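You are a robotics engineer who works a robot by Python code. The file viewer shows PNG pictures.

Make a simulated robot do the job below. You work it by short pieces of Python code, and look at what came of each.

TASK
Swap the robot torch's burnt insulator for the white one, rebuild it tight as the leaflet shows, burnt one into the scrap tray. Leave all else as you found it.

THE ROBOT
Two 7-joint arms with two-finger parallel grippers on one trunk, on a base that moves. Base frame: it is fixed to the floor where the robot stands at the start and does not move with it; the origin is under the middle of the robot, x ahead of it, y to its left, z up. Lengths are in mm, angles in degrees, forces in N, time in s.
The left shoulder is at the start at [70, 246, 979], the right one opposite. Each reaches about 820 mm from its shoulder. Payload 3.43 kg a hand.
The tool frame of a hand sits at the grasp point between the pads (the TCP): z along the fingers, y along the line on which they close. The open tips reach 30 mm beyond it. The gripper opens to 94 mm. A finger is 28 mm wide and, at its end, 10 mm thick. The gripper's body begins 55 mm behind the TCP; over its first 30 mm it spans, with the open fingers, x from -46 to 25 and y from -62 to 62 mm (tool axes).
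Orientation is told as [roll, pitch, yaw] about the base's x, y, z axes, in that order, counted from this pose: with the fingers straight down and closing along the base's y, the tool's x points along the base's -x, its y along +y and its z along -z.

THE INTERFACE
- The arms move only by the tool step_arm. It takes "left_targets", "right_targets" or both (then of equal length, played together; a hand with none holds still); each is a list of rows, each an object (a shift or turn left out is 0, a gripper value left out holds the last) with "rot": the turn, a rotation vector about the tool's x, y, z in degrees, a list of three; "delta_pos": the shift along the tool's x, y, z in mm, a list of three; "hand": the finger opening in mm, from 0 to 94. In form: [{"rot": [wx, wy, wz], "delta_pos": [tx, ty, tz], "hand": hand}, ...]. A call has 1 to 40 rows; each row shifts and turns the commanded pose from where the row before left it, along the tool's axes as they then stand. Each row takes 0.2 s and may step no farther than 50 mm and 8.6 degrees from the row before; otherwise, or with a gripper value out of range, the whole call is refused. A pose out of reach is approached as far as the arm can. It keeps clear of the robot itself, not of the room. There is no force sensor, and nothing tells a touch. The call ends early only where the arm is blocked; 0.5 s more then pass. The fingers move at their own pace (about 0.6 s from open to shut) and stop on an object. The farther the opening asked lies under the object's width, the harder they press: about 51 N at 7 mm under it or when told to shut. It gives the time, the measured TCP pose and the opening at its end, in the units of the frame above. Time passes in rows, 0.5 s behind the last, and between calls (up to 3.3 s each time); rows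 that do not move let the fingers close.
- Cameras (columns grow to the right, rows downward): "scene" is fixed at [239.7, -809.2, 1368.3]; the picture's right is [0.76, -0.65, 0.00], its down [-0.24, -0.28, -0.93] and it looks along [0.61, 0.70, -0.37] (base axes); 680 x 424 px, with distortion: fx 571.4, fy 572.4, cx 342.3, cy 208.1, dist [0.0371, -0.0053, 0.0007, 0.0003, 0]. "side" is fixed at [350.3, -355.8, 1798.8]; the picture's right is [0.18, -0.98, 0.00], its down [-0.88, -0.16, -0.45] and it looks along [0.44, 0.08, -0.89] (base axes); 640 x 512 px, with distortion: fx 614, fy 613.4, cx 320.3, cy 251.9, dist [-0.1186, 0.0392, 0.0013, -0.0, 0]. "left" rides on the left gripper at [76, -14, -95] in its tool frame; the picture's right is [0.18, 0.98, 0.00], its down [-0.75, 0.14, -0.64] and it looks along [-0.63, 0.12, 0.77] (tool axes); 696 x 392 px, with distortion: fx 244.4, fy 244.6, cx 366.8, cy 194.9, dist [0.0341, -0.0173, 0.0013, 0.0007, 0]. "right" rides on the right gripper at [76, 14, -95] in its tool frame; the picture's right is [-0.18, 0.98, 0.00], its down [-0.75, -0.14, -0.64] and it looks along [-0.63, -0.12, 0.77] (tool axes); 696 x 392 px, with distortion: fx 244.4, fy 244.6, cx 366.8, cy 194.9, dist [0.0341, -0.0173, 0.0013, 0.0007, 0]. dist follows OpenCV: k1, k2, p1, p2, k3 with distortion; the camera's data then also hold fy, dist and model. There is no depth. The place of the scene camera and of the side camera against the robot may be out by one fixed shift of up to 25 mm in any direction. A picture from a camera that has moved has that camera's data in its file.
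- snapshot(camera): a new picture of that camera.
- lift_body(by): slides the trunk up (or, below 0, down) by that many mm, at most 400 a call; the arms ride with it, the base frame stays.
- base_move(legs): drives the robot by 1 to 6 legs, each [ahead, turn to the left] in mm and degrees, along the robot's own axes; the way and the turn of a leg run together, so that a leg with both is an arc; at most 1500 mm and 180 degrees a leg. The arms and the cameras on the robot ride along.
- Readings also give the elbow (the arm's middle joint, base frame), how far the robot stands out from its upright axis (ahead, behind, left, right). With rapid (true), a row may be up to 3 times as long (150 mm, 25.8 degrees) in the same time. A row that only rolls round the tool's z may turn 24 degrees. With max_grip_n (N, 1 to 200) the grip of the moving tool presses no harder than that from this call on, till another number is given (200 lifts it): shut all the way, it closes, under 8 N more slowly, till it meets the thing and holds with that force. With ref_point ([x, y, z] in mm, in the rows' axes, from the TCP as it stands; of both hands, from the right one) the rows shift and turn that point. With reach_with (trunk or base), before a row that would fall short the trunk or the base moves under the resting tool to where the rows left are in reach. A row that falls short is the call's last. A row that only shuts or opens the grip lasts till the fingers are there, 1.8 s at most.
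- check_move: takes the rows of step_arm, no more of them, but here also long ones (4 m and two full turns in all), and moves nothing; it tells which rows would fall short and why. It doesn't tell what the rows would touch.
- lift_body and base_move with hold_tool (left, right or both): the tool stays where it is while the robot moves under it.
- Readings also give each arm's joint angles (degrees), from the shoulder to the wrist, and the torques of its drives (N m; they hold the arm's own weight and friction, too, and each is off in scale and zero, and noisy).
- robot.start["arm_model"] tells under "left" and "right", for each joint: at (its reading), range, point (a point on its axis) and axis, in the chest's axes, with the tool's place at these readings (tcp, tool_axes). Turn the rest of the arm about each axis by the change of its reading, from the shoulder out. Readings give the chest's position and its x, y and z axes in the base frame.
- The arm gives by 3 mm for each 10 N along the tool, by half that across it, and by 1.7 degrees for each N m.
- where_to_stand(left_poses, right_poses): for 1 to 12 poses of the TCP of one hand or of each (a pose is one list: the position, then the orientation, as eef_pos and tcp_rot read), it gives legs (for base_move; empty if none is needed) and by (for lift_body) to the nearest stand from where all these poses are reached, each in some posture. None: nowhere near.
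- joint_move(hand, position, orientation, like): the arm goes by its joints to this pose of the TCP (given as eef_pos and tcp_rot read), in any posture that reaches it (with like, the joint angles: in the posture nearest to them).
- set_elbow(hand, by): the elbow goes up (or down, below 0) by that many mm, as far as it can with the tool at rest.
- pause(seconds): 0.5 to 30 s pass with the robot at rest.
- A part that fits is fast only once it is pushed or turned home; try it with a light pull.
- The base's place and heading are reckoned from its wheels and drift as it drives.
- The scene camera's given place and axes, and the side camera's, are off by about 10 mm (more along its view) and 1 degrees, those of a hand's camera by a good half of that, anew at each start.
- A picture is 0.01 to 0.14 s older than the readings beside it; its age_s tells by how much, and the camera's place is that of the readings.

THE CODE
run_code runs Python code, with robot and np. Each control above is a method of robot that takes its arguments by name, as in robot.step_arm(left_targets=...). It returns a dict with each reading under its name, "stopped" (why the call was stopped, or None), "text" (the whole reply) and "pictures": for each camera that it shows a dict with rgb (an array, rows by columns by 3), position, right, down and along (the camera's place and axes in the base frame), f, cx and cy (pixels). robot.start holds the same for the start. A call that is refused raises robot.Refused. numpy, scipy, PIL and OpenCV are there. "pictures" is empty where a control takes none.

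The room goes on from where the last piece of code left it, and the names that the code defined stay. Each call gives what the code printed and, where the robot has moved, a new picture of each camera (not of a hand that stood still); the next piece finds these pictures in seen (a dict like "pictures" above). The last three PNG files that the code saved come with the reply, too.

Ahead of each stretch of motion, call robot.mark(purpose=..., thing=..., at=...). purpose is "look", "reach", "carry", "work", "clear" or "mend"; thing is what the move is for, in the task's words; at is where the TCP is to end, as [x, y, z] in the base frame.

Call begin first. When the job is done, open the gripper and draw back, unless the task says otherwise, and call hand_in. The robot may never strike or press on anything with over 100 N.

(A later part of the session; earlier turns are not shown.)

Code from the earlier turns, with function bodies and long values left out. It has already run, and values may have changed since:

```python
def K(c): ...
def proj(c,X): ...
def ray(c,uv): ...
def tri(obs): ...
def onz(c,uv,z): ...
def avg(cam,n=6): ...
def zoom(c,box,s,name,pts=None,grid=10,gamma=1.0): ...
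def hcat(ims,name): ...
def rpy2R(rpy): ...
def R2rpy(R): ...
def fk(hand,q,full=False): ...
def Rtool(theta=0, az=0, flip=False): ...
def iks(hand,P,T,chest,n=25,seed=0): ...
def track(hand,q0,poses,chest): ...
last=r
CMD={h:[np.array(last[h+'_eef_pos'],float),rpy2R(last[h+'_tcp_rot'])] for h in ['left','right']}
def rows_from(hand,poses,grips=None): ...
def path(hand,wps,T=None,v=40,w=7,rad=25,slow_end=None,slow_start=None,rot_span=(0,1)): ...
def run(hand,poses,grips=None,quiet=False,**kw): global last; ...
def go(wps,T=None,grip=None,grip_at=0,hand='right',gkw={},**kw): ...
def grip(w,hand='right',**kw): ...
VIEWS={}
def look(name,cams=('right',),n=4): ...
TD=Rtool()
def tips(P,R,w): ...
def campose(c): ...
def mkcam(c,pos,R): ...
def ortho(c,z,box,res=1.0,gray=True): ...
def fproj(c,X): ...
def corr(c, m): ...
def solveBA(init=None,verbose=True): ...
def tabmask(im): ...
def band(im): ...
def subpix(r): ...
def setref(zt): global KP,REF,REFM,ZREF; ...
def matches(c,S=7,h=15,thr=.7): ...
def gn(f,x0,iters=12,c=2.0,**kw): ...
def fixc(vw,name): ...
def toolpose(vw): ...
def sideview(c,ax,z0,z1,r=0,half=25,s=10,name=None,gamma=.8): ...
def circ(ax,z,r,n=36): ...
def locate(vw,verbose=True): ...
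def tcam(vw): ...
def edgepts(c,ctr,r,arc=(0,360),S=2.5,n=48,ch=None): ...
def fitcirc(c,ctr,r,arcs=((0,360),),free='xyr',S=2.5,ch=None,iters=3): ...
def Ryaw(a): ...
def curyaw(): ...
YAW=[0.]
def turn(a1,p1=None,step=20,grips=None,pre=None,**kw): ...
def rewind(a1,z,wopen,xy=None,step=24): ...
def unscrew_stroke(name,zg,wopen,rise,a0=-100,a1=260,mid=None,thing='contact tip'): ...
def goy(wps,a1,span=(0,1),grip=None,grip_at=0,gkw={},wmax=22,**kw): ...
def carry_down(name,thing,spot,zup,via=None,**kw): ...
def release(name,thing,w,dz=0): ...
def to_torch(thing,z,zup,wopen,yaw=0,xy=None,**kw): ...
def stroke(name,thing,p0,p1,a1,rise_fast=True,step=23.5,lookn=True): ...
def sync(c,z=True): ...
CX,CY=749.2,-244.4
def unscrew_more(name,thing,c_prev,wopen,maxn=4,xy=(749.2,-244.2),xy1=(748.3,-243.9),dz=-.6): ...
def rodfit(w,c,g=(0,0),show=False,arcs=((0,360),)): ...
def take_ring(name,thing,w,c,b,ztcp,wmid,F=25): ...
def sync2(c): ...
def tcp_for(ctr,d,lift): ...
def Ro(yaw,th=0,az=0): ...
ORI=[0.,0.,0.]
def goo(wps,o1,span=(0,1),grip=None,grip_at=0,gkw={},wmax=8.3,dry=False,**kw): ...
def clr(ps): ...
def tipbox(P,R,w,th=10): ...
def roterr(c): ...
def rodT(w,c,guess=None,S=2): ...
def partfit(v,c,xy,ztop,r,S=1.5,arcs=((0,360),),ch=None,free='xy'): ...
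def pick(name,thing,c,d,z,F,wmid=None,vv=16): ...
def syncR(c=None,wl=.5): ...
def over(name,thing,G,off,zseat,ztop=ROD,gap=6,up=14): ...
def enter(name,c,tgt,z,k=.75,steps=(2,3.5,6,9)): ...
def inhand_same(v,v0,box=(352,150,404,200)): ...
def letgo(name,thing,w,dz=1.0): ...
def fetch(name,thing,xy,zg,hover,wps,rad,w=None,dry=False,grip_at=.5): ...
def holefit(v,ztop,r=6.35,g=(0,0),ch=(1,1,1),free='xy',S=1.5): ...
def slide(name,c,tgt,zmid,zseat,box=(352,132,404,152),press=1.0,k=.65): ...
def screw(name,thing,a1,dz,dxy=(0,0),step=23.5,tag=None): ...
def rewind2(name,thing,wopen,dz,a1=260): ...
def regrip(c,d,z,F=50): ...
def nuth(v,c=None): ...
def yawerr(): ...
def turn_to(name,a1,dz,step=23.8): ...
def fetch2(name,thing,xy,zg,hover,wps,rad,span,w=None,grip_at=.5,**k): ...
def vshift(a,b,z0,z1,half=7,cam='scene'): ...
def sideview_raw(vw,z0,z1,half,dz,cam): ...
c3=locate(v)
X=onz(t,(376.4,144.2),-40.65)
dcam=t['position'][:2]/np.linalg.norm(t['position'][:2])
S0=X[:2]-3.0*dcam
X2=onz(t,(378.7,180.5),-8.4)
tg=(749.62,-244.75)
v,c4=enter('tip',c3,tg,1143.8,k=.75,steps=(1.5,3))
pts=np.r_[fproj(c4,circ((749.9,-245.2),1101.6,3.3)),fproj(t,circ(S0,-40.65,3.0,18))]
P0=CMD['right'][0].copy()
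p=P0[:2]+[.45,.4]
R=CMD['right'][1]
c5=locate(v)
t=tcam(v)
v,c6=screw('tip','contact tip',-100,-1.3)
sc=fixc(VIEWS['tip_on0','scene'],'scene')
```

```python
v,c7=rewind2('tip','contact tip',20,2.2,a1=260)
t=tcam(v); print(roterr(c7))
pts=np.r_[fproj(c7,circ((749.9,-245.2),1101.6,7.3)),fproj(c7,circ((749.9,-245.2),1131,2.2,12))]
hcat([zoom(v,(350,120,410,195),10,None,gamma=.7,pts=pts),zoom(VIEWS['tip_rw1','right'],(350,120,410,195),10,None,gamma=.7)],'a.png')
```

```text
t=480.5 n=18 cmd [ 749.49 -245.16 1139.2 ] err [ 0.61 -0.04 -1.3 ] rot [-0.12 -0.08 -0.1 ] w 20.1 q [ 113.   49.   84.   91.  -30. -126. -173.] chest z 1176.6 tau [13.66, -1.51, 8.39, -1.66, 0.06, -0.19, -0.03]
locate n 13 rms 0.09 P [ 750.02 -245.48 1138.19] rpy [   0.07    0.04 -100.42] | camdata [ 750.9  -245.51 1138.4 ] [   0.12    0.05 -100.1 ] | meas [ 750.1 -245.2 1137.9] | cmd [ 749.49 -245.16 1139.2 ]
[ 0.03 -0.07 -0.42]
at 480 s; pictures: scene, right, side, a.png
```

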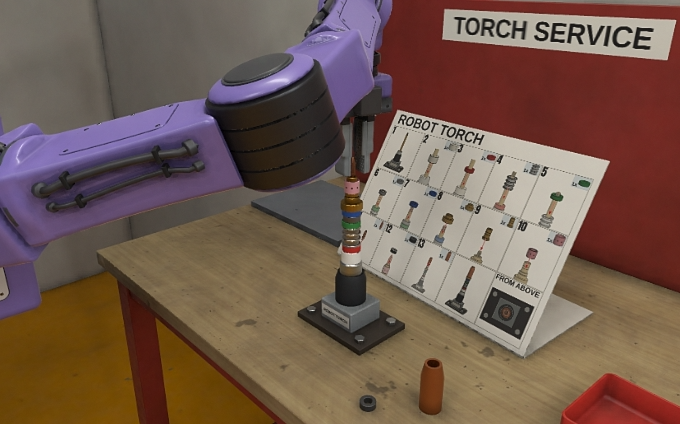

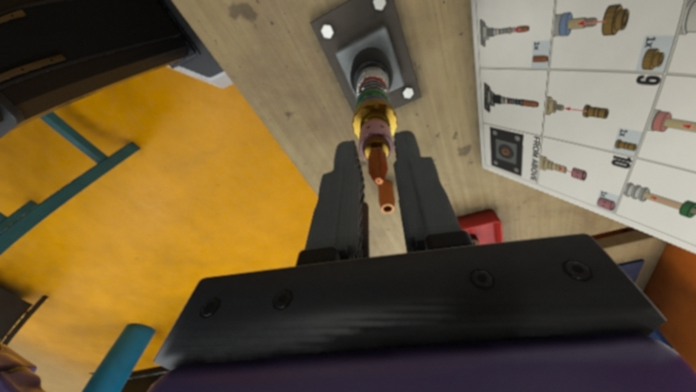

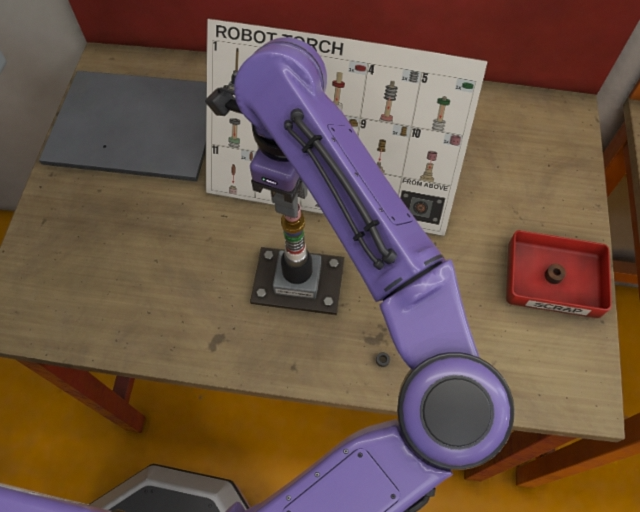

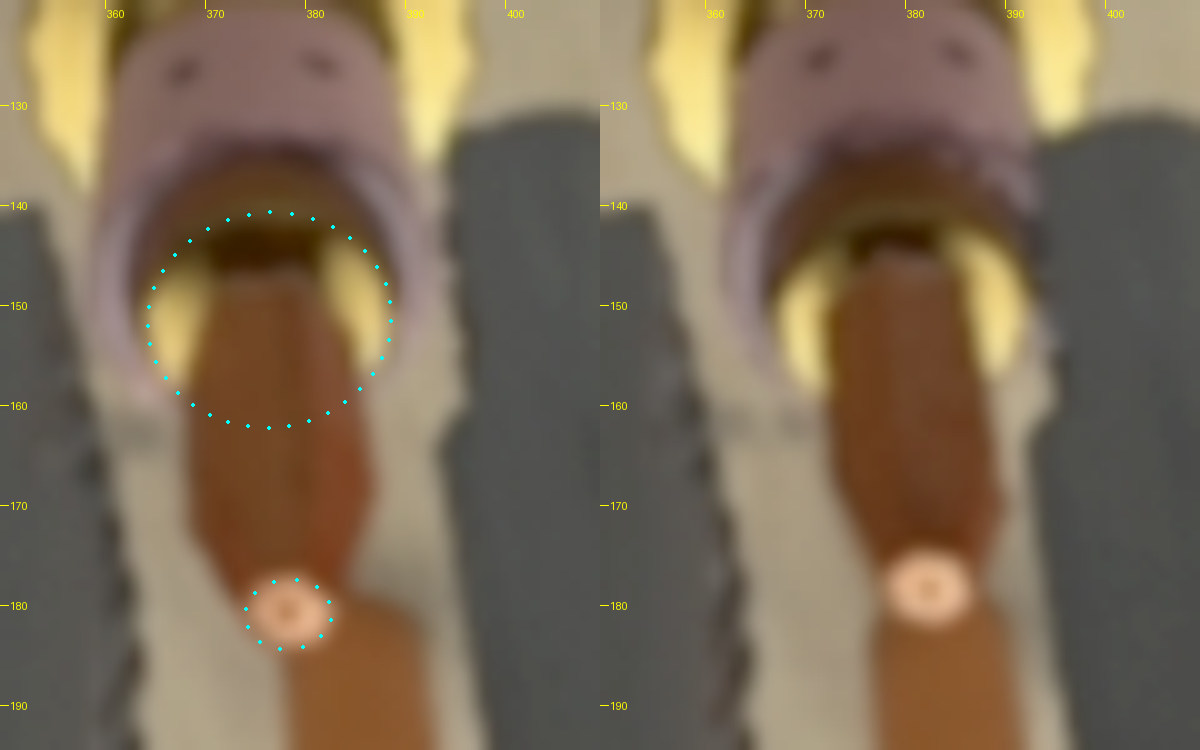

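```python
def tiptop(v,c):
    t=tcam(v); best=None
    for z0 in np.arange(1126,1133,1.):
        try: b=fitcirc(t,(749.9-c['P'][0],-245.2-c['P'][1],z0-c['P'][2]),2.2,free='z',S=1.5,ch=[-1,-1,-1])
        except Exception: continue
        s=b[1]*(48/len(b[2]))**3
        if best is None or s<best[0]: best=(s,b)
    return round(best[1][0][2]+c['P'][2],2),round(best[1][1],2)
print('top',tiptop(v,c7))
TG=np.array([749.8,-245.0])
regrip(c7,.7*(TG-c7['P'][:2]),1138.6)
v,c6=screw('tip','contact tip',-100,-1.7)
v,c7=rewind2('tip','contact tip',20,.7,a1=260); print('top',tiptop(v,c7))
assert np.linalg.norm(TG-c7['P'][:2])<2.8
pts=np.r_[fproj(c7,circ((749.9,-245.2),1101.6,7.3)),fproj(c7,circ((749.9,-245.2),1130,2.2,12))]
zoom(v,(350,120,410,195),10,'a.png',gamma=.7,pts=pts)
```

```text
top (np.float64(1130.79), 0.18)
sync [ 0.54 -0.32 -1.01]
t=481.1 n=2 cmd [ 749.87 -245.14 1138.6 ] err [ 0.13 -0.16 -0.8 ] rot [0. 0. 0.] w 8.0 q [ 113.   49.   84.   91.  -30. -126. -173.] chest z 1176.5 tau [15.72, -1.05, 8.85, -2.06, -0.2, -0.23, 0.02]
t=485.0 n=16 cmd [ 749.87 -245.14 1136.9 ] err [ 0.83 -0.36  1.6 ] rot [ 0.1  -0.02 -0.3 ] w 8.0 q [158.   1.   1.  91.  21. -79. 124.] chest z 1177.0 tau [12.46, -0.35, 0.23, -5.99, 0.36, -0.2, 0.02]
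locate n 15 rms 0.09 P [ 749.8  -245.68 1137.35] rpy [  0.04   0.15 -99.91] | camdata [ 749.54 -245.31 1137.39] [   0.16    0.13 -100.29] | meas [ 750.7 -245.5 1138.5] | cmd [ 749.87 -245.14 1136.9 ]
turned -720.0 lag 0.4515974523249042 roterr [ 0.14 -0.07  0.09]
t=489.5 n=18 cmd [ 749.87 -245.14 1137.6 ] err [ 0.93 -0.66  0.3 ] rot [-0.1   0.02 -0.1 ] w 19.9 q [ 113.   49.   84.   91.  -30. -126. -172.] chest z 1176.3 tau [13.68, -2.13, 8.34, -1.79, 0.02, -0.19, -0.03]
locate n 13 rms 0.11 P [ 749.43 -245.32 1137.8 ] rpy [   0.18   -0.07 -100.33] | camdata [ 750.29 -245.98 1137.52] [   0.27   -0.07 -100.03] | meas [ 750.8 -245.8 1137.9] | cmd [ 749.87 -245.14 1137.6 ]
top (np.float64(1129.4), 0.15)
at 489 s; pictures: scene, side, a.png
```

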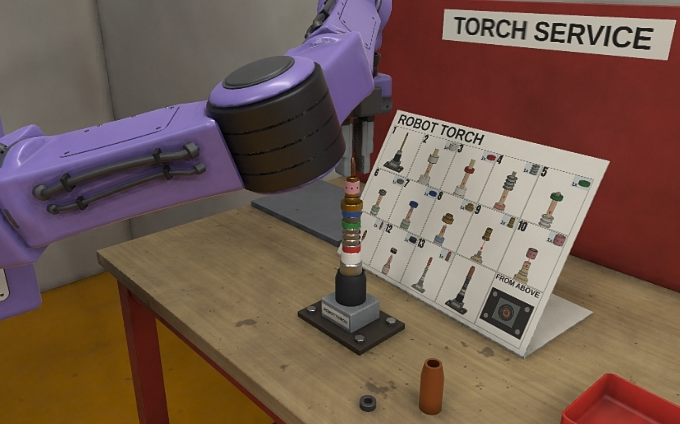

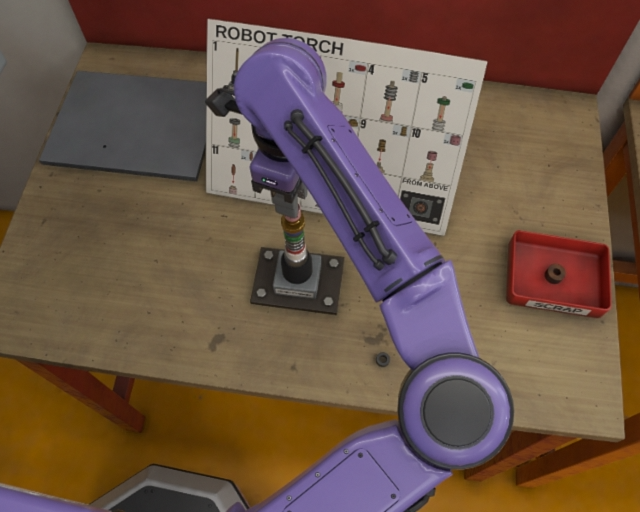

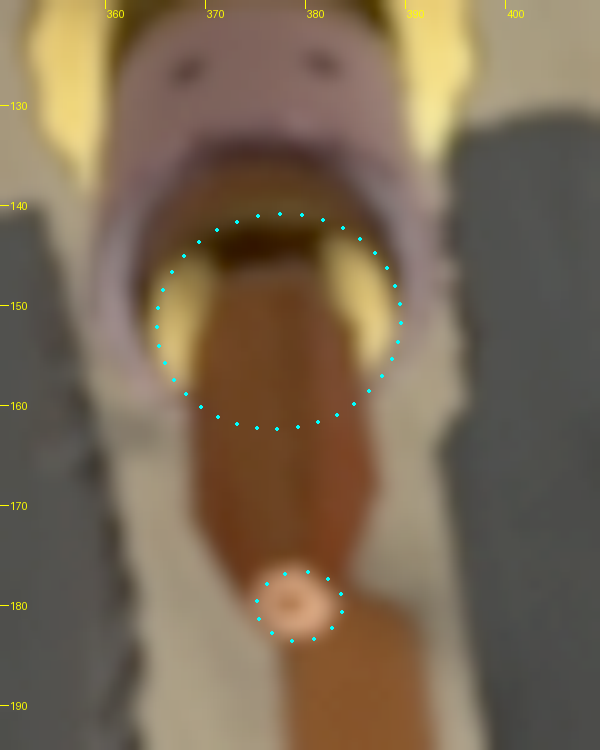

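```python
regrip(c7,.7*(TG-c7['P'][:2]),1137.8)
v,c6=screw('tip','contact tip',-100,-1.6)
v,c7=rewind2('tip','contact tip',20,.7,a1=260); print('top',tiptop(v,c7))
assert np.linalg.norm(TG-c7['P'][:2])<2.8
regrip(c7,.7*(TG-c7['P'][:2]),1137.0)
robot.mark(purpose='work',thing='contact tip',at=[749.8,-245.,1136])
tq,ye=turn_to('tip',-65,-1.2); print(tq,ye)
while abs(tq)<.12 and YAW[0]>-120 and last['right_grip_width']<8.35:
    tq,ye=turn_to('tip',YAW[0]-15,-.04); print(YAW[0],tq,ye)
v=look('tip_t1',('right','scene'),n=8); c6=locate(v); print(roterr(c6))
sc=fixc(VIEWS['tip_t1','scene'],'scene')
hcat([zoom(v,(350,120,410,195),10,None,gamma=.7),sideview(sc,np.array([CX,CY]),1085,1135,r=0,half=20,s=14)],'a.png')
```

```text
sync [-0.44 -0.17  0.2 ]
t=490.1 n=2 cmd [ 749.69 -245.09 1137.8 ] err [ 1.11 -0.31 -0.1 ] rot [-0.1   0.02 -0.1 ] w 7.9 q [ 113.   49.   84.   91.  -30. -126. -172.] chest z 1175.4 tau [14.44, -2.93, 8.11, -1.25, 0.36, 0.15, 0.03]
t=494.0 n=16 cmd [ 749.69 -245.09 1136.2 ] err [1.21 0.59 0.7 ] rot [0.15 0.28 0.1 ] w 7.9 q [157.   2.   2.  91.  20. -79. 124.] chest z 1177.1 tau [13.0, -0.21, -0.14, -6.68, 0.25, 0.12, 0.02]
locate n 15 rms 0.09 P [ 750.28 -245.16 1136.72] rpy [ -0.11   0.11 -99.61] | camdata [ 750.59 -245.2  1136.66] [  0.06   0.09 -99.96] | meas [ 750.9 -244.5 1136.9] | cmd [ 749.69 -245.09 1136.2 ]
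turned -1080.0 lag 0.5229866306249278 roterr [0.12 0.09 0.39]
t=498.5 n=18 cmd [ 749.69 -245.09 1136.9 ] err [0.41 0.29 1.2 ] rot [-0.06  0.21 -0.1 ] w 20.0 q [ 112.   49.   85.   91.  -30. -127. -172.] chest z 1178.4 tau [13.69, -1.12, 8.37, -1.25, 0.04, -0.19, -0.03]
locate n 13 rms 0.09 P [ 749.39 -244.74 1137.03] rpy [   0.09   -0.15 -100.22] | camdata [ 749.95 -244.4  1137.11] [  0.08  -0.1  -99.98] | meas [ 750.1 -244.8 1138.1] | cmd [ 749.69 -245.09 1136.9 ]
top (np.float64(1128.01), 0.13)
sync [-0.3   0.36  0.13]
t=499.1 n=2 cmd [ 749.68 -244.92 1137.  ] err [0.42 0.12 1.  ] rot [-0.05  0.31 -0.  ] w 7.9 q [ 112.   49.   85.   91.  -30. -127. -172.] chest z 1178.4 tau [13.92, -1.67, 8.14, -1.57, -0.03, -0.18, -0.02]
t=502.6 n=14 cmd [ 749.68 -244.92 1135.8 ] err [0.72 0.32 0.9 ] rot [-0.04  0.09 -0.  ] w 7.9 q [157.   9.   9.  91.  10. -80.  97.] chest z 1177.2 tau [12.77, -1.21, 1.81, -7.36, 0.3, 0.23, 0.03]
0.03 -1.2848698111323882e-17
t=503.4 n=1 cmd [ 749.68 -244.92 1135.76] err [0.82 0.42 0.94] rot [-0.02  0.1   0.1 ] w 7.9 q [157.   6.   6.  91.  14. -79. 108.] chest z 1177.2 tau [12.87, -0.79, 1.09, -7.64, 0.27, 0.23, 0.07]
-80 0.07 0.09999997461519808
t=504.2 n=1 cmd [ 749.68 -244.92 1135.72] err [0.82 0.32 0.98] rot [0.  0.  0.2] w 7.9 q [157.   3.   3.  91.  18. -79. 121.] chest z 1177.4 tau [12.99, -0.35, 0.0, -6.93, 0.17, 0.13, 0.12]
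-95 0.12 0.2000000000000117
locate n 14 rms 0.13 P [ 749.75 -245.06 1136.24] rpy [  0.07  -0.02 -94.54] | camdata [ 750.35 -245.6  1135.03] [  0.16  -0.05 -94.72] | meas [ 750.5 -244.6 1136.7] | cmd [ 749.68 -244.92 1135.72]
[-0.03 -0.07  0.46]
at 504 s; pictures: scene, right, side, a.png
```

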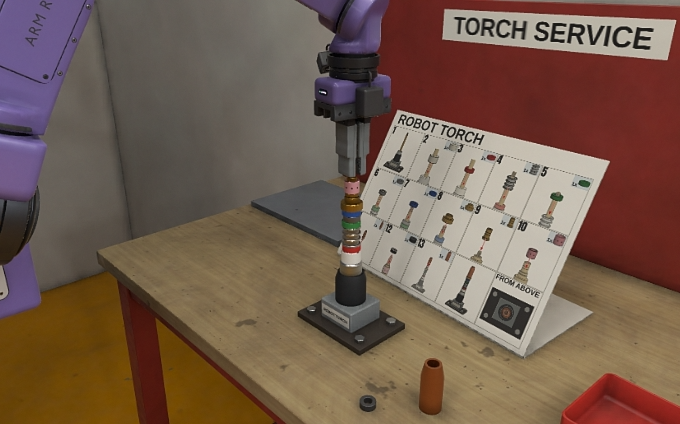

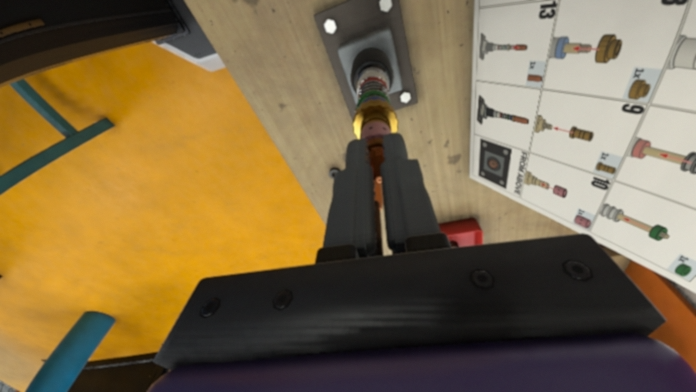

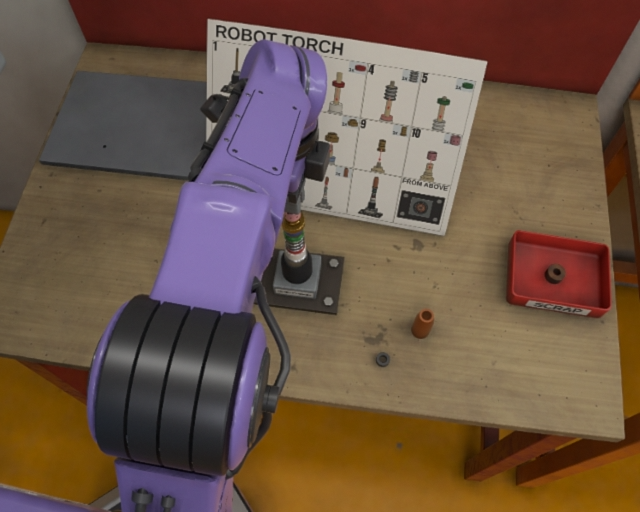

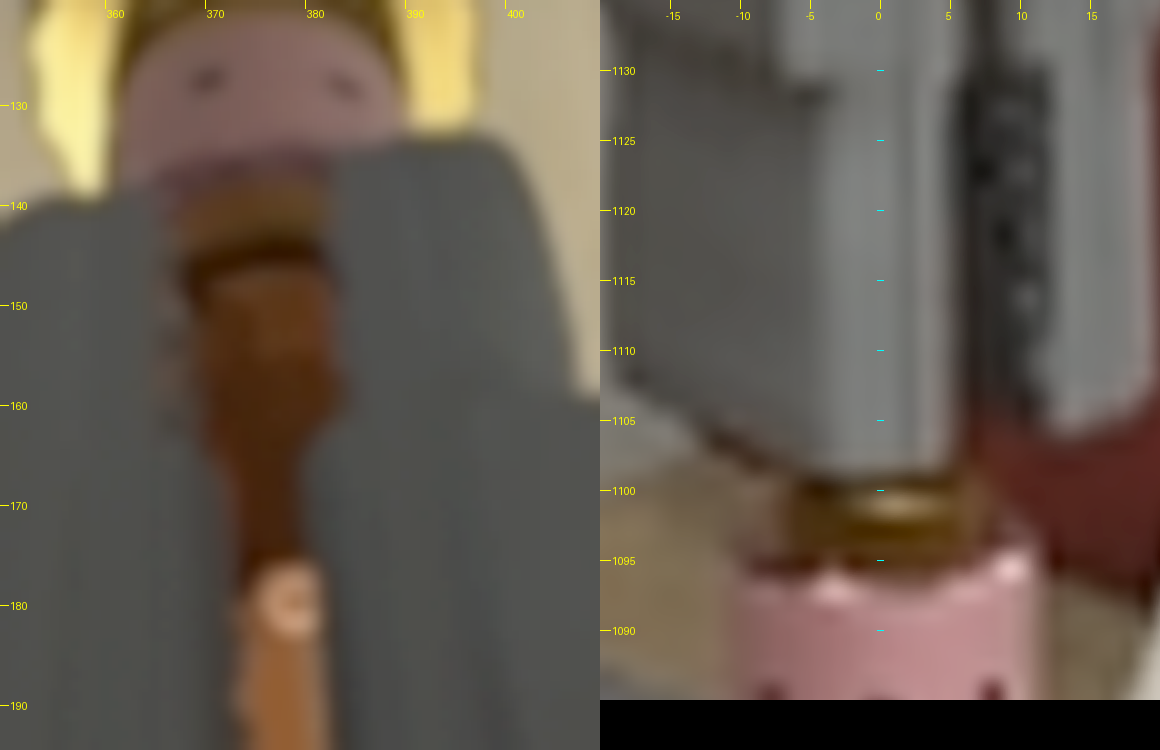

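```python
for k in range(4):
    tq,ye=turn_to('tip',YAW[0]-8,0); print(YAW[0],tq,ye,last['right_grip_width'])
    if tq>.5 or last['right_grip_width']>8.5: break
v=look('tip_t2',('right','scene'),n=8); c6=locate(v); print(roterr(c6))
sc=fixc(VIEWS['tip_t2','scene'],'scene')
hcat([zoom(v,(350,120,410,195),10,None,gamma=.7),sideview(sc,np.array([CX,CY]),1085,1135,r=0,half=20,s=14)],'a.png')
```

```text
t=504.9 n=1 cmd [ 749.68 -244.92 1135.72] err [0.82 0.32 0.88] rot [0.  0.  0.4] w 7.9 q [157.   1.   2.  91.  20. -78. 127.] chest z 1177.4 tau [12.6, -0.1, -0.42, -6.95, 0.11, -0.06, 0.18]
-103 0.18 0.4000000000000204 7.9
t=505.7 n=1 cmd [ 749.68 -244.92 1135.72] err [0.72 0.32 0.88] rot [-0.09  0.04  0.5 ] w 8.0 q [158.  -0.   0.  91.  23. -78. 133.] chest z 1177.4 tau [12.72, 0.19, -1.05, -6.82, 0.19, 0.15, 0.28]
-111 0.28 0.4999998730757682 8.0
t=506.5 n=1 cmd [ 749.68 -244.92 1135.72] err [0.72 0.22 0.88] rot [0.  0.  0.6] w 8.2 q [158.  -2.  -2.  91.  25. -78. 139.] chest z 1177.4 tau [12.59, 0.4, -1.43, -6.95, 0.12, -0.04, 0.2]
-119 0.2 0.5999999999999892 8.2
t=507.3 n=1 cmd [ 749.68 -244.92 1135.72] err [1.02 0.62 0.78] rot [0.  0.  0.2] w 8.7 q [157.  -4.  -3.  91.  28. -79. 146.] chest z 1177.4 tau [11.55, 0.41, -1.13, -6.41, 0.27, 0.17, 0.12]
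-127 0.12 0.20000000000001955 8.7
locate n 28 rms 0.15 P [ 750.39 -245.32 1136.16] rpy [   0.     -0.06 -126.53] | camdata [ 751.25 -246.19 1135.87] [   0.15   -0.08 -126.73] | meas [ 750.7 -244.3 1136.5] | cmd [ 749.68 -244.92 1135.72]
[-0.05  0.03  0.47]
at 507 s; pictures: scene, right, side, a.png
```

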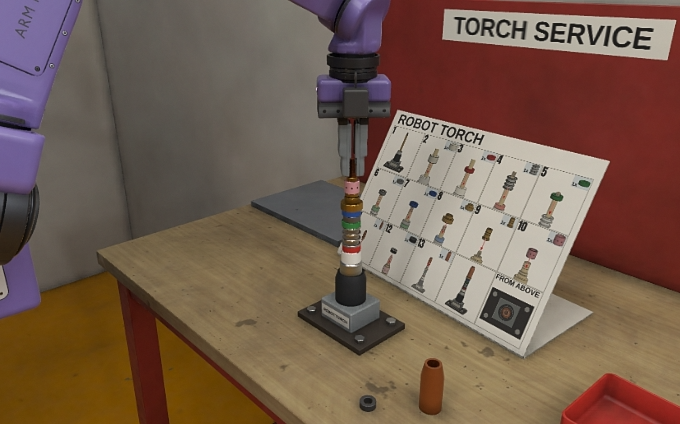

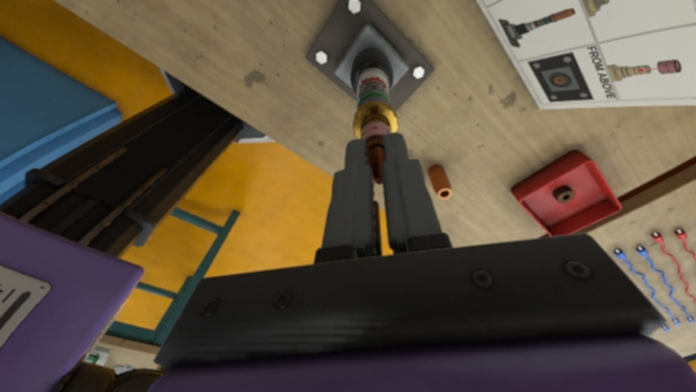

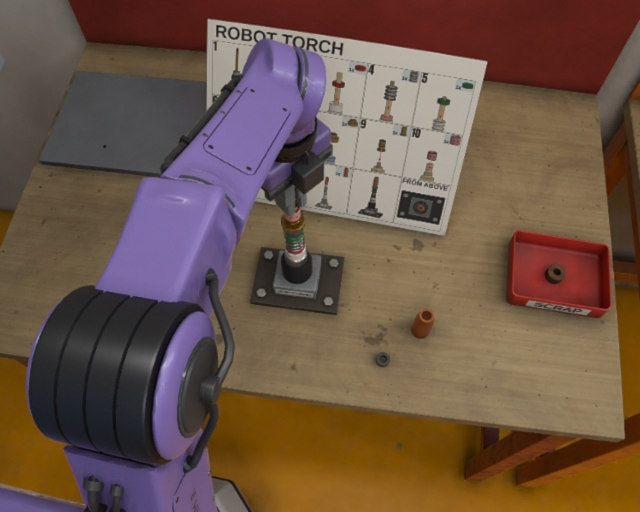

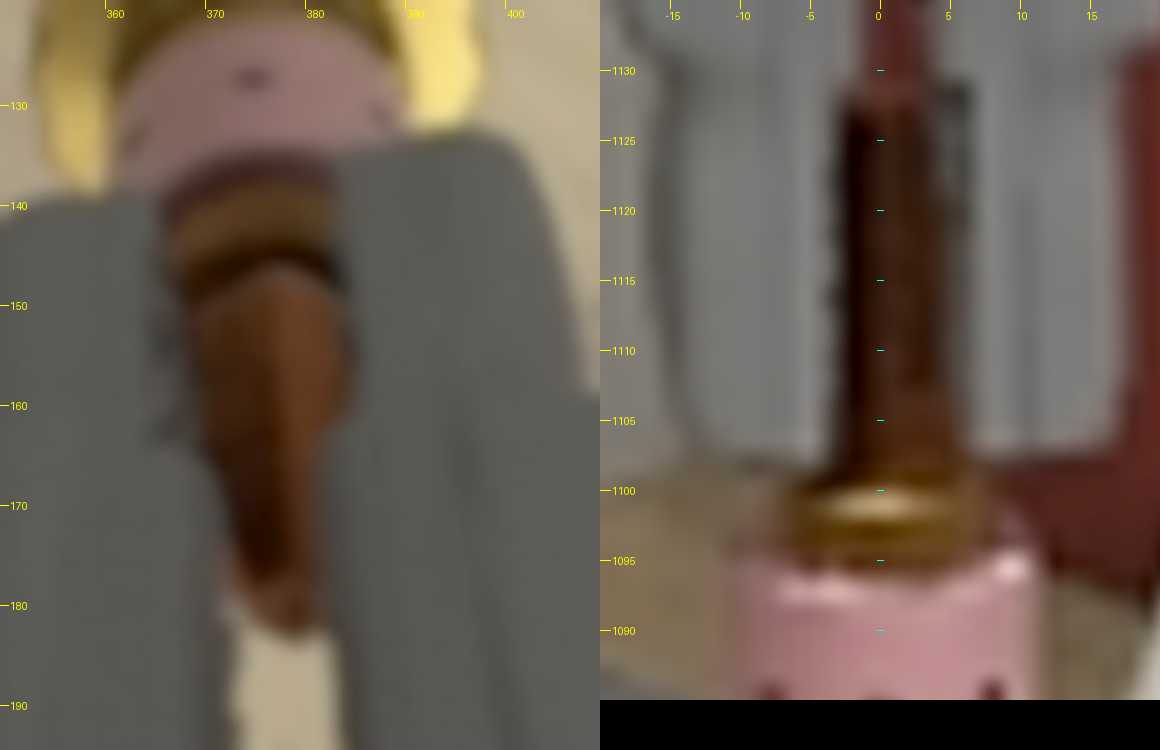

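```python
v,c6=letgo('tip','contact tip',31,dz=.5)
P0=CMD['right'][0]; ORI[:]=[YAW[0],0,0]
look('tip_rel2',('scene',),n=12)
wps=[(P0[0],P0[1],1176),(641.5,-397.8,1140),(641.5,-397.8,907)]
ps=goo(wps,(0,0,0),dry=True,rad=[22,80],v=45,slow_start=(10,10),slow_end=(8,10),span=(.02,.8),wmax=8.2)
print(len(ps),robot.check_move(right_targets=rows_from('right',ps,None))['text']); print(np.round([p for p,_ in ps[:8]]))
print(last['right_elbow'] if 'right_elbow' in last else [k for k in last])
print('tip',vshift(VIEWS['tip_rel2','scene'],VIEWS['blk_down','scene'],1116,1133,half=5))
hcat([sideview(fixc(VIEWS[n,'scene'],'scene'),np.array([CX,CY]),1080,1140,r=0,half=20,s=14) for n in ('tip_rel2','blk_down')],'a.png')
```

```text
t=508.1 n=2 cmd [ 749.68 -244.92 1136.22] err [-0.18  0.32 -0.82] rot [-0.06 -0.08  0.1 ] w 30.9 q [157.  -4.  -3.  91.  28. -78. 146.] chest z 1177.4 tau [13.12, 1.39, -1.24, -6.74, 0.0, -0.09, -0.02]
locate n 24 rms 0.14 P [ 749.4  -245.33 1134.69] rpy [   0.13    0.11 -126.9 ] | camdata [ 749.7  -246.53 1136.  ] [   0.16   -0.03 -126.84] | meas [ 749.5 -244.6 1135.4] | cmd [ 749.68 -244.92 1136.22]
sync [-0.28 -0.41 -1.53]
syncR [-0.03 -0.12  0.1 ]
21 every row is in reach
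[[ 749. -245. 1143.]
 [ 749. -245. 1157.]
 [ 743. -255. 1172.]
 [ 730. -272. 1170.]
 [ 718. -289. 1166.]
 [ 706. -306. 1162.]
 [ 694. -323. 1158.]
 [ 682. -341. 1153.]]
[432.9, -228.0, 1432.2]
tip [ 0.86 -0.22]
at 508 s; pictures: scene, right, side, a.png
```

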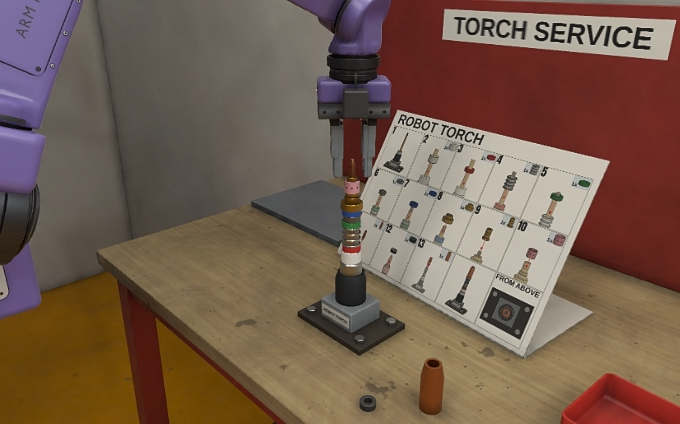

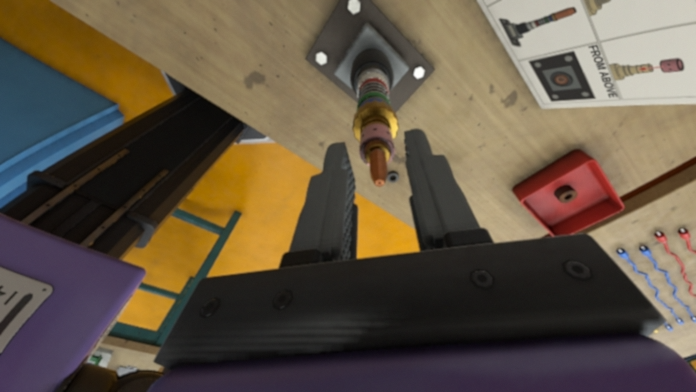

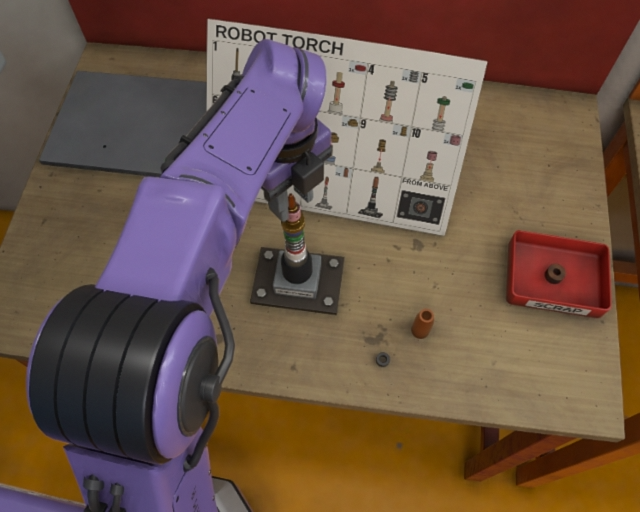

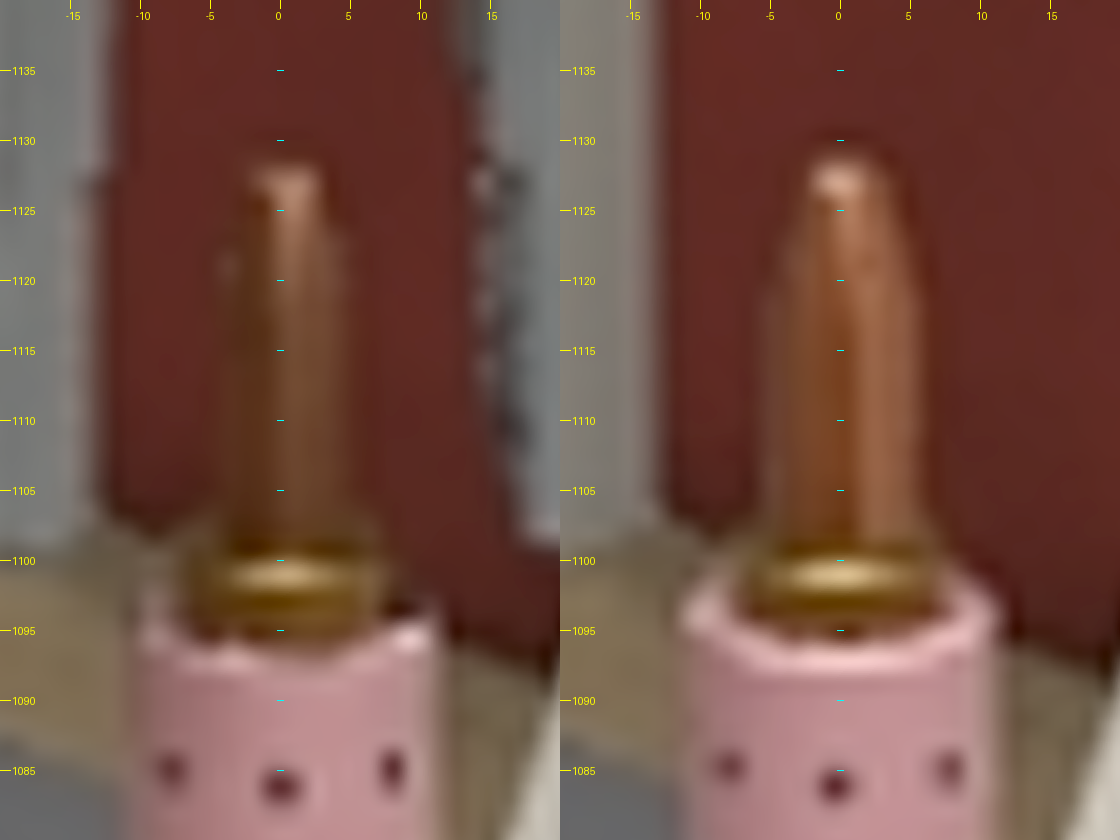

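```python
v,c1=fetch2('blk','black ring',(641.5,-397.8),891.6,15.5,[(P0[0],P0[1],1178),(641.5,-397.8,1140)],[20,80],(.02,.8))
zz=(c1['P'][2]+last['right_eef_pos'][2]-.4)/2
b=holefit(v,868.9-zz,r=5.8,ch=(1,1,1)); print(b[:2]); t=tcam(v)
look('blk_pre2',('scene',),n=12)
print('tip',vshift(VIEWS['blk_pre2','scene'],VIEWS['blk_down','scene'],1116,1133,half=6))
hcat([zoom(v,(340,105,420,190),9,None,pts=np.r_[b[2],fproj(t,circ(b[0][:2],b[0][2],10.5))],gamma=.6)]+[sideview(fixc(VIEWS[n,'scene'],'scene'),np.array([CX,CY]),1080,1140,r=0,half=20,s=13) for n in ('blk_pre2','blk_down')],'a.png')
```

```text
t=512.9 n=21 cmd [ 641.5 -397.8  907.1] err [1.1 0.1 2.4] rot [ 0.1  0.6 -0.2] w 30.9 q [146.  21. -15. 115. -10. -33.   0.] chest z 1176.1 tau [10.79, -4.48, 0.83, -3.96, -0.08, -0.1, -0.05]
locate n 8 rms 0.6 P [ 640.98 -396.56  908.87] rpy [ 0.31  0.54 -0.24] | camdata [ 641.16 -397.95  908.28] [ 0.24  0.58 -0.34] | meas [ 642.6 -397.7  909.5] | cmd [ 641.5 -397.8  907.1]
(array([  0.72,  -3.09, -40.09,   5.8 ]), 0.1561518946605558)
tip [0.08 1.5 ]
at 513 s; pictures: scene, right, side, a.png
```

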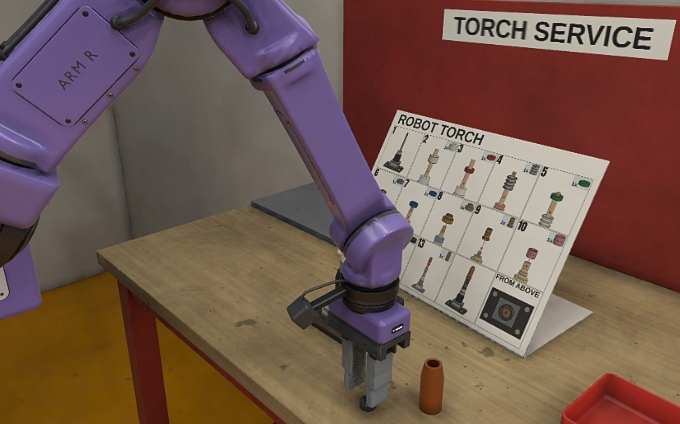

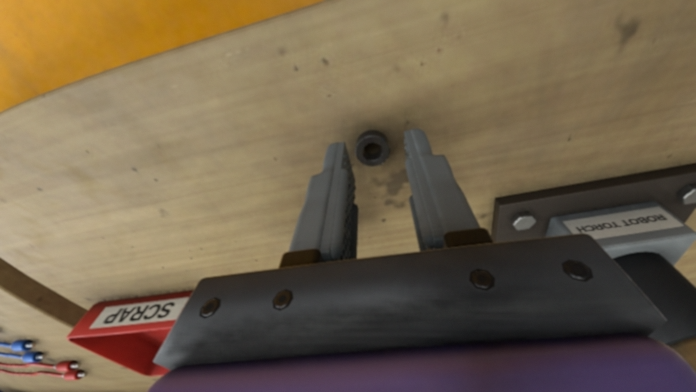

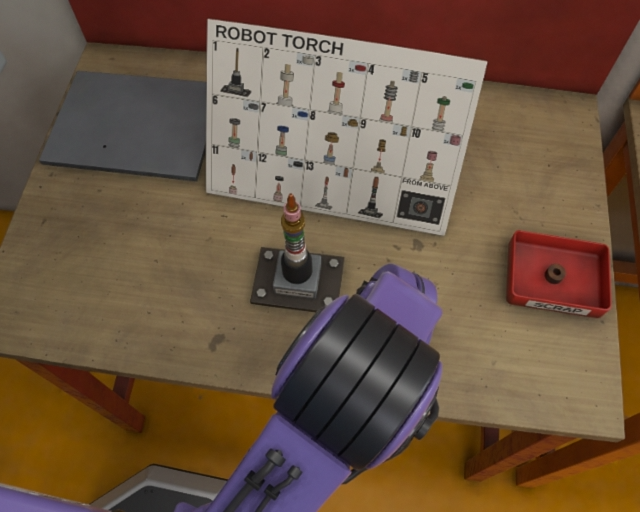

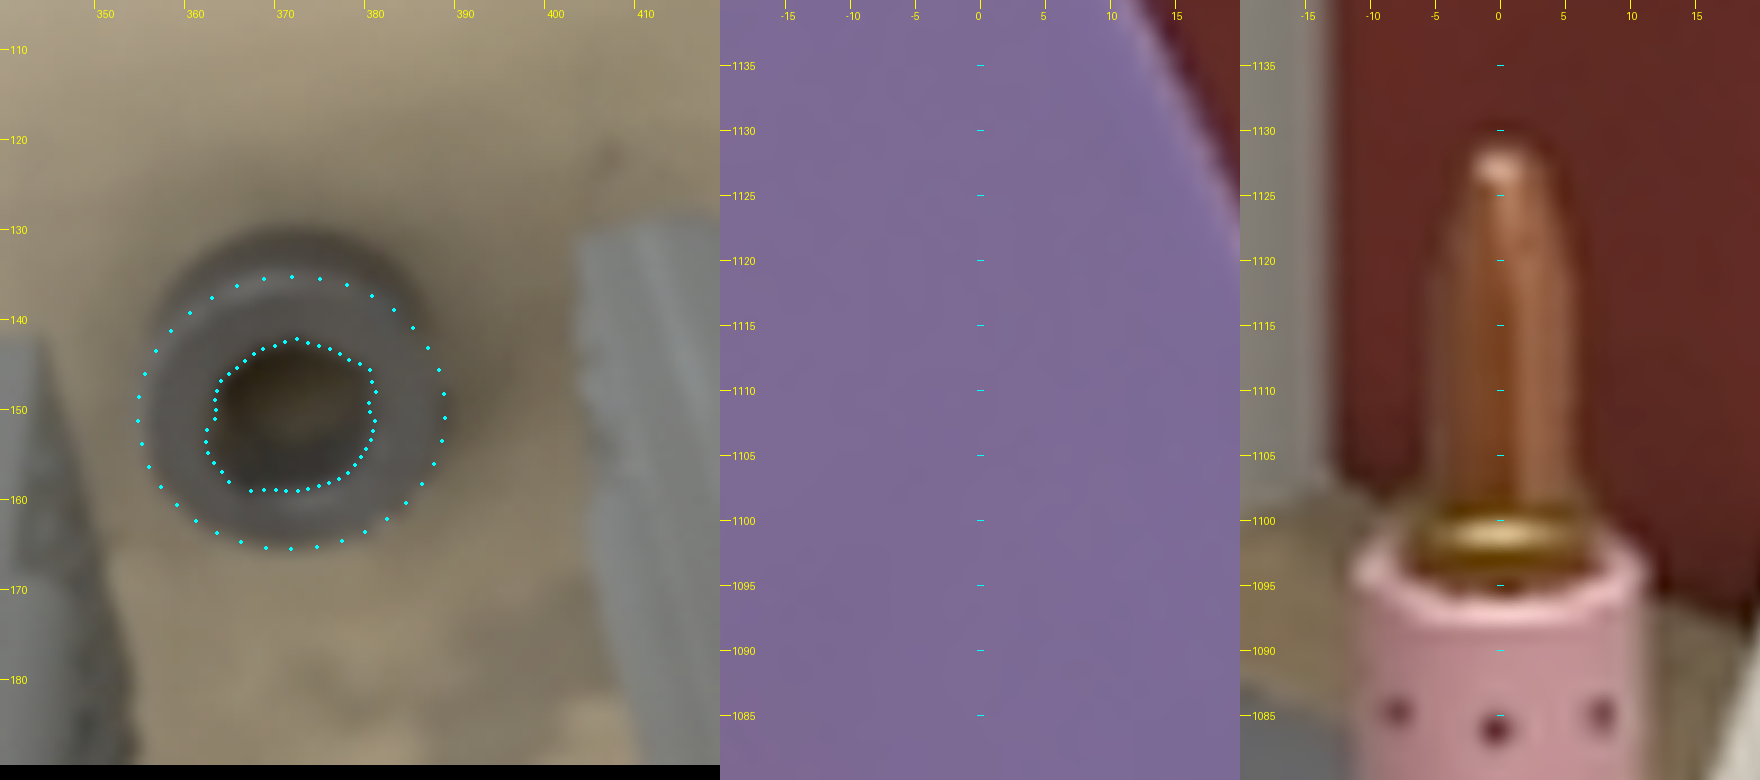

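```python
def pick(name,thing,c,d,z,F,wmid=None,vv=16):
    sync(c); syncR(c); P0=CMD['right'][0].copy(); p=np.array([P0[0]+d[0],P0[1]+d[1],z])
    robot.mark(purpose='reach',thing=thing,at=[float(a) for a in p])
    h=P0[2]-z
    ps=path('right',[(p[0],p[1],P0[2]-h*.35),p],T=TD,rad=4,slow_end=(6,5),v=vv,rot_span=(0,.6))
    run('right',ps+[ps[-1]]*2,[None]*len(ps)+[wmid,0],max_grip_n=F)
    v=look(name+'_grip2',('right','scene')); return v,locate(v)
c1['P'][2]=zz
v,c2=pick('blk','black ring',c1,(.3,-2.5),891.8,25)
b=holefit(v,868.9-891.8,r=5.8,ch=(1,1,1)); print(b[:2]); t=tcam(v)
v0=VIEWS['blk_grip','right']; c0=locate(v0)
hcat([zoom(v,(340,120,420,200),9,None,pts=np.r_[b[2],fproj(t,circ(b[0][:2],b[0][2],10.5))],gamma=.55),zoom(v0,(340,120,420,200),9,None,gamma=.55)],'a.png')
```

```text
sync [-0.52  1.24  1.89]
syncR [ 0.2   0.57 -0.22]
t=514.6 n=5 cmd [ 641.28 -399.06  891.8 ] err [1.52 0.06 0.9 ] rot [-0.1 -0.4 -0. ] w 20.4 q [143.  22. -15. 114. -11. -29.  -1.] chest z 1176.1 tau [10.8, -4.31, 0.72, -3.76, 0.03, -0.23, -0.02]
locate n 6 rms 0.16 P [ 641.51 -399.3   891.06] rpy [ 0.09 -0.38  0.03] | camdata [ 641.08 -399.68  890.9 ] [ 0.16 -0.33  0.11] | meas [ 642.8 -399.   892.7] | cmd [ 641.28 -399.06  891.8 ]
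(array([  0.23,   0.97, -22.9 ,   5.8 ]), 0.21391135693527463)
locate n 38 rms 0.19 P [ 749.07 -243.66 1134.34] rpy [-0.24 -0.27 -0.04] | camdata [ 748.71 -243.88 1134.21] [-0.14 -0.35  0.11] | meas [ 750.6 -244.7 1133.7] | cmd [ 748.3 -243.6 1135. ]
at 515 s; pictures: scene, right, side, a.png
```

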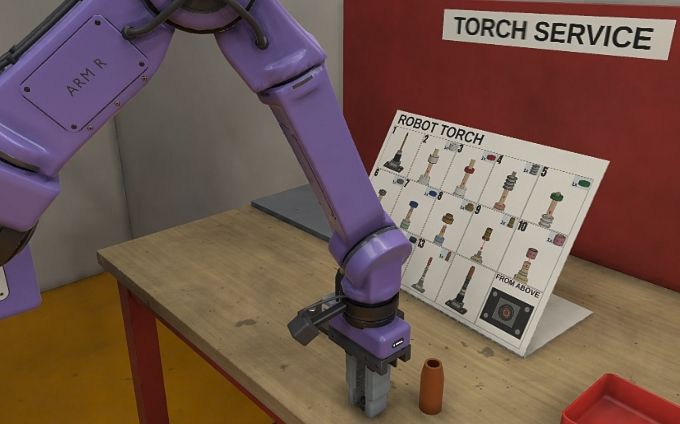

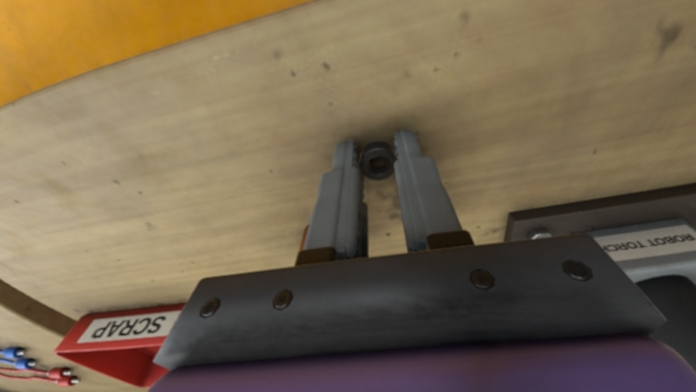

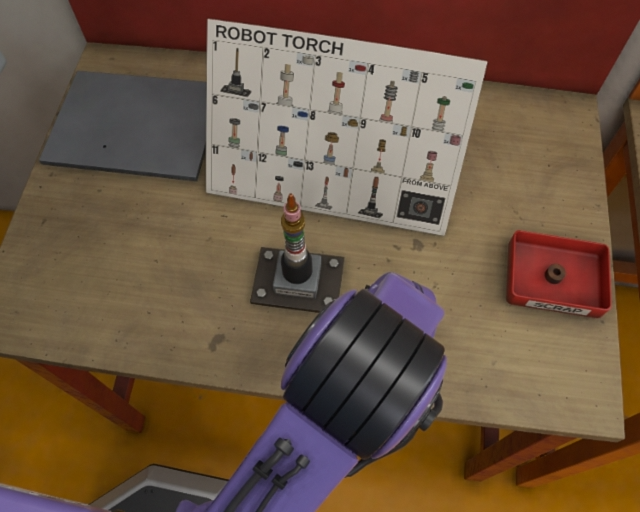

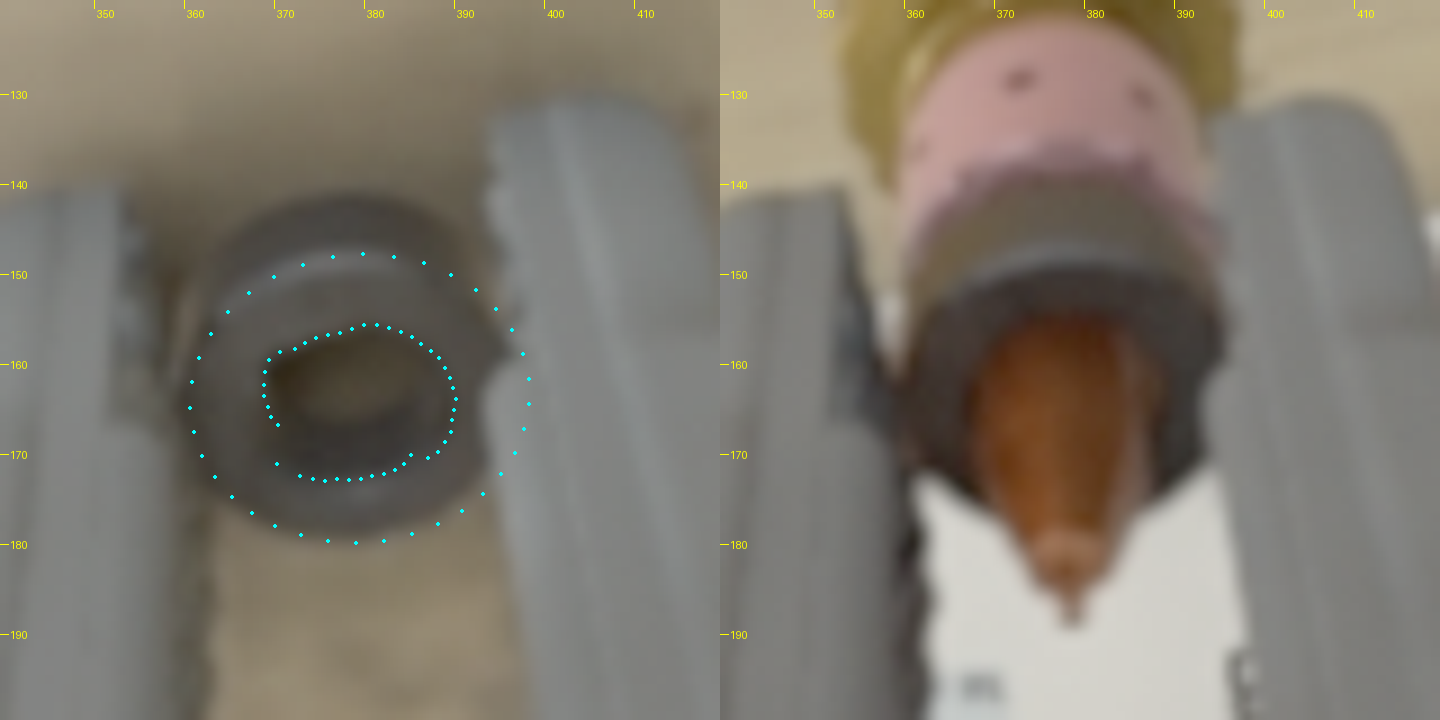

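```python
sync2(c2); syncR(c2)
v,c3=over('blk','black ring',31.7,(.4,.1),1133.6,ztop=1128,gap=5)
tg=(748.8,-244.4)
assert np.linalg.norm(c3['P'][:2]-tg)<4 and c3['P'][2]-31.7>1128+2.5
v,c4=enter('blk',c3,tg,1154,k=.7,steps=(2,4,7))
t=tcam(v); sc=fixc(VIEWS['blk_in2','scene'],'scene')
hcat([zoom(v,(340,110,420,200),9,None,pts=fproj(c4,circ((CX,CY),1127.6,2.2,12)),gamma=.55),sideview(sc,np.array([CX,CY]),1090,1145,r=0,half=20,s=14)],'a.png')
```

```text
sync [ 0.24 -0.24 -0.12]
syncR [-0.   -0.39  0.01]
clr [112. 112. 112. 112. 112. 114. 129. 144. 122.  93.  68.  62.  67.  64.  59.]
t=518.2 n=15 cmd [ 748.8 -244.5 1164.7] err [0.6 1.3 0.6] rot [-0.3  0.1  0. ] w 20.4 q [158. -12. -10.  89.  40. -86.  15.] chest z 1177.8 tau [11.99, 1.29, -2.68, -6.56, -0.04, -0.07, -0.05]
locate n 40 rms 0.13 P [ 748.01 -243.15 1165.19] rpy [ 0.02  0.04 -0.02] | camdata [ 747.8  -243.44 1165.38] [0.01 0.02 0.11] | meas [ 749.4 -243.2 1165.3] | cmd [ 748.8 -244.5 1164.7]
sync [-0.79  1.35  0.49]
t=519.4 n=4 cmd [ 748.56 -244.03 1154.  ] err [1.54 0.33 0.3 ] rot [-0.2  0.1  0. ] w 20.4 q [158. -12. -11.  90.  40. -84.  13.] chest z 1177.5 tau [12.13, 1.5, -3.11, -6.43, 0.07, -0.08, -0.05]
locate n 40 rms 0.13 P [ 749.02 -243.8  1153.94] rpy [0.05 0.06 0.  ] | camdata [ 748.92 -243.66 1153.33] [0.02 0.05 0.01] | meas [ 750.1 -243.7 1154.3] | cmd [ 748.56 -244.03 1154.  ]
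off [0.22 0.6 ]
at 519 s; pictures: scene, right, side, a.png
```

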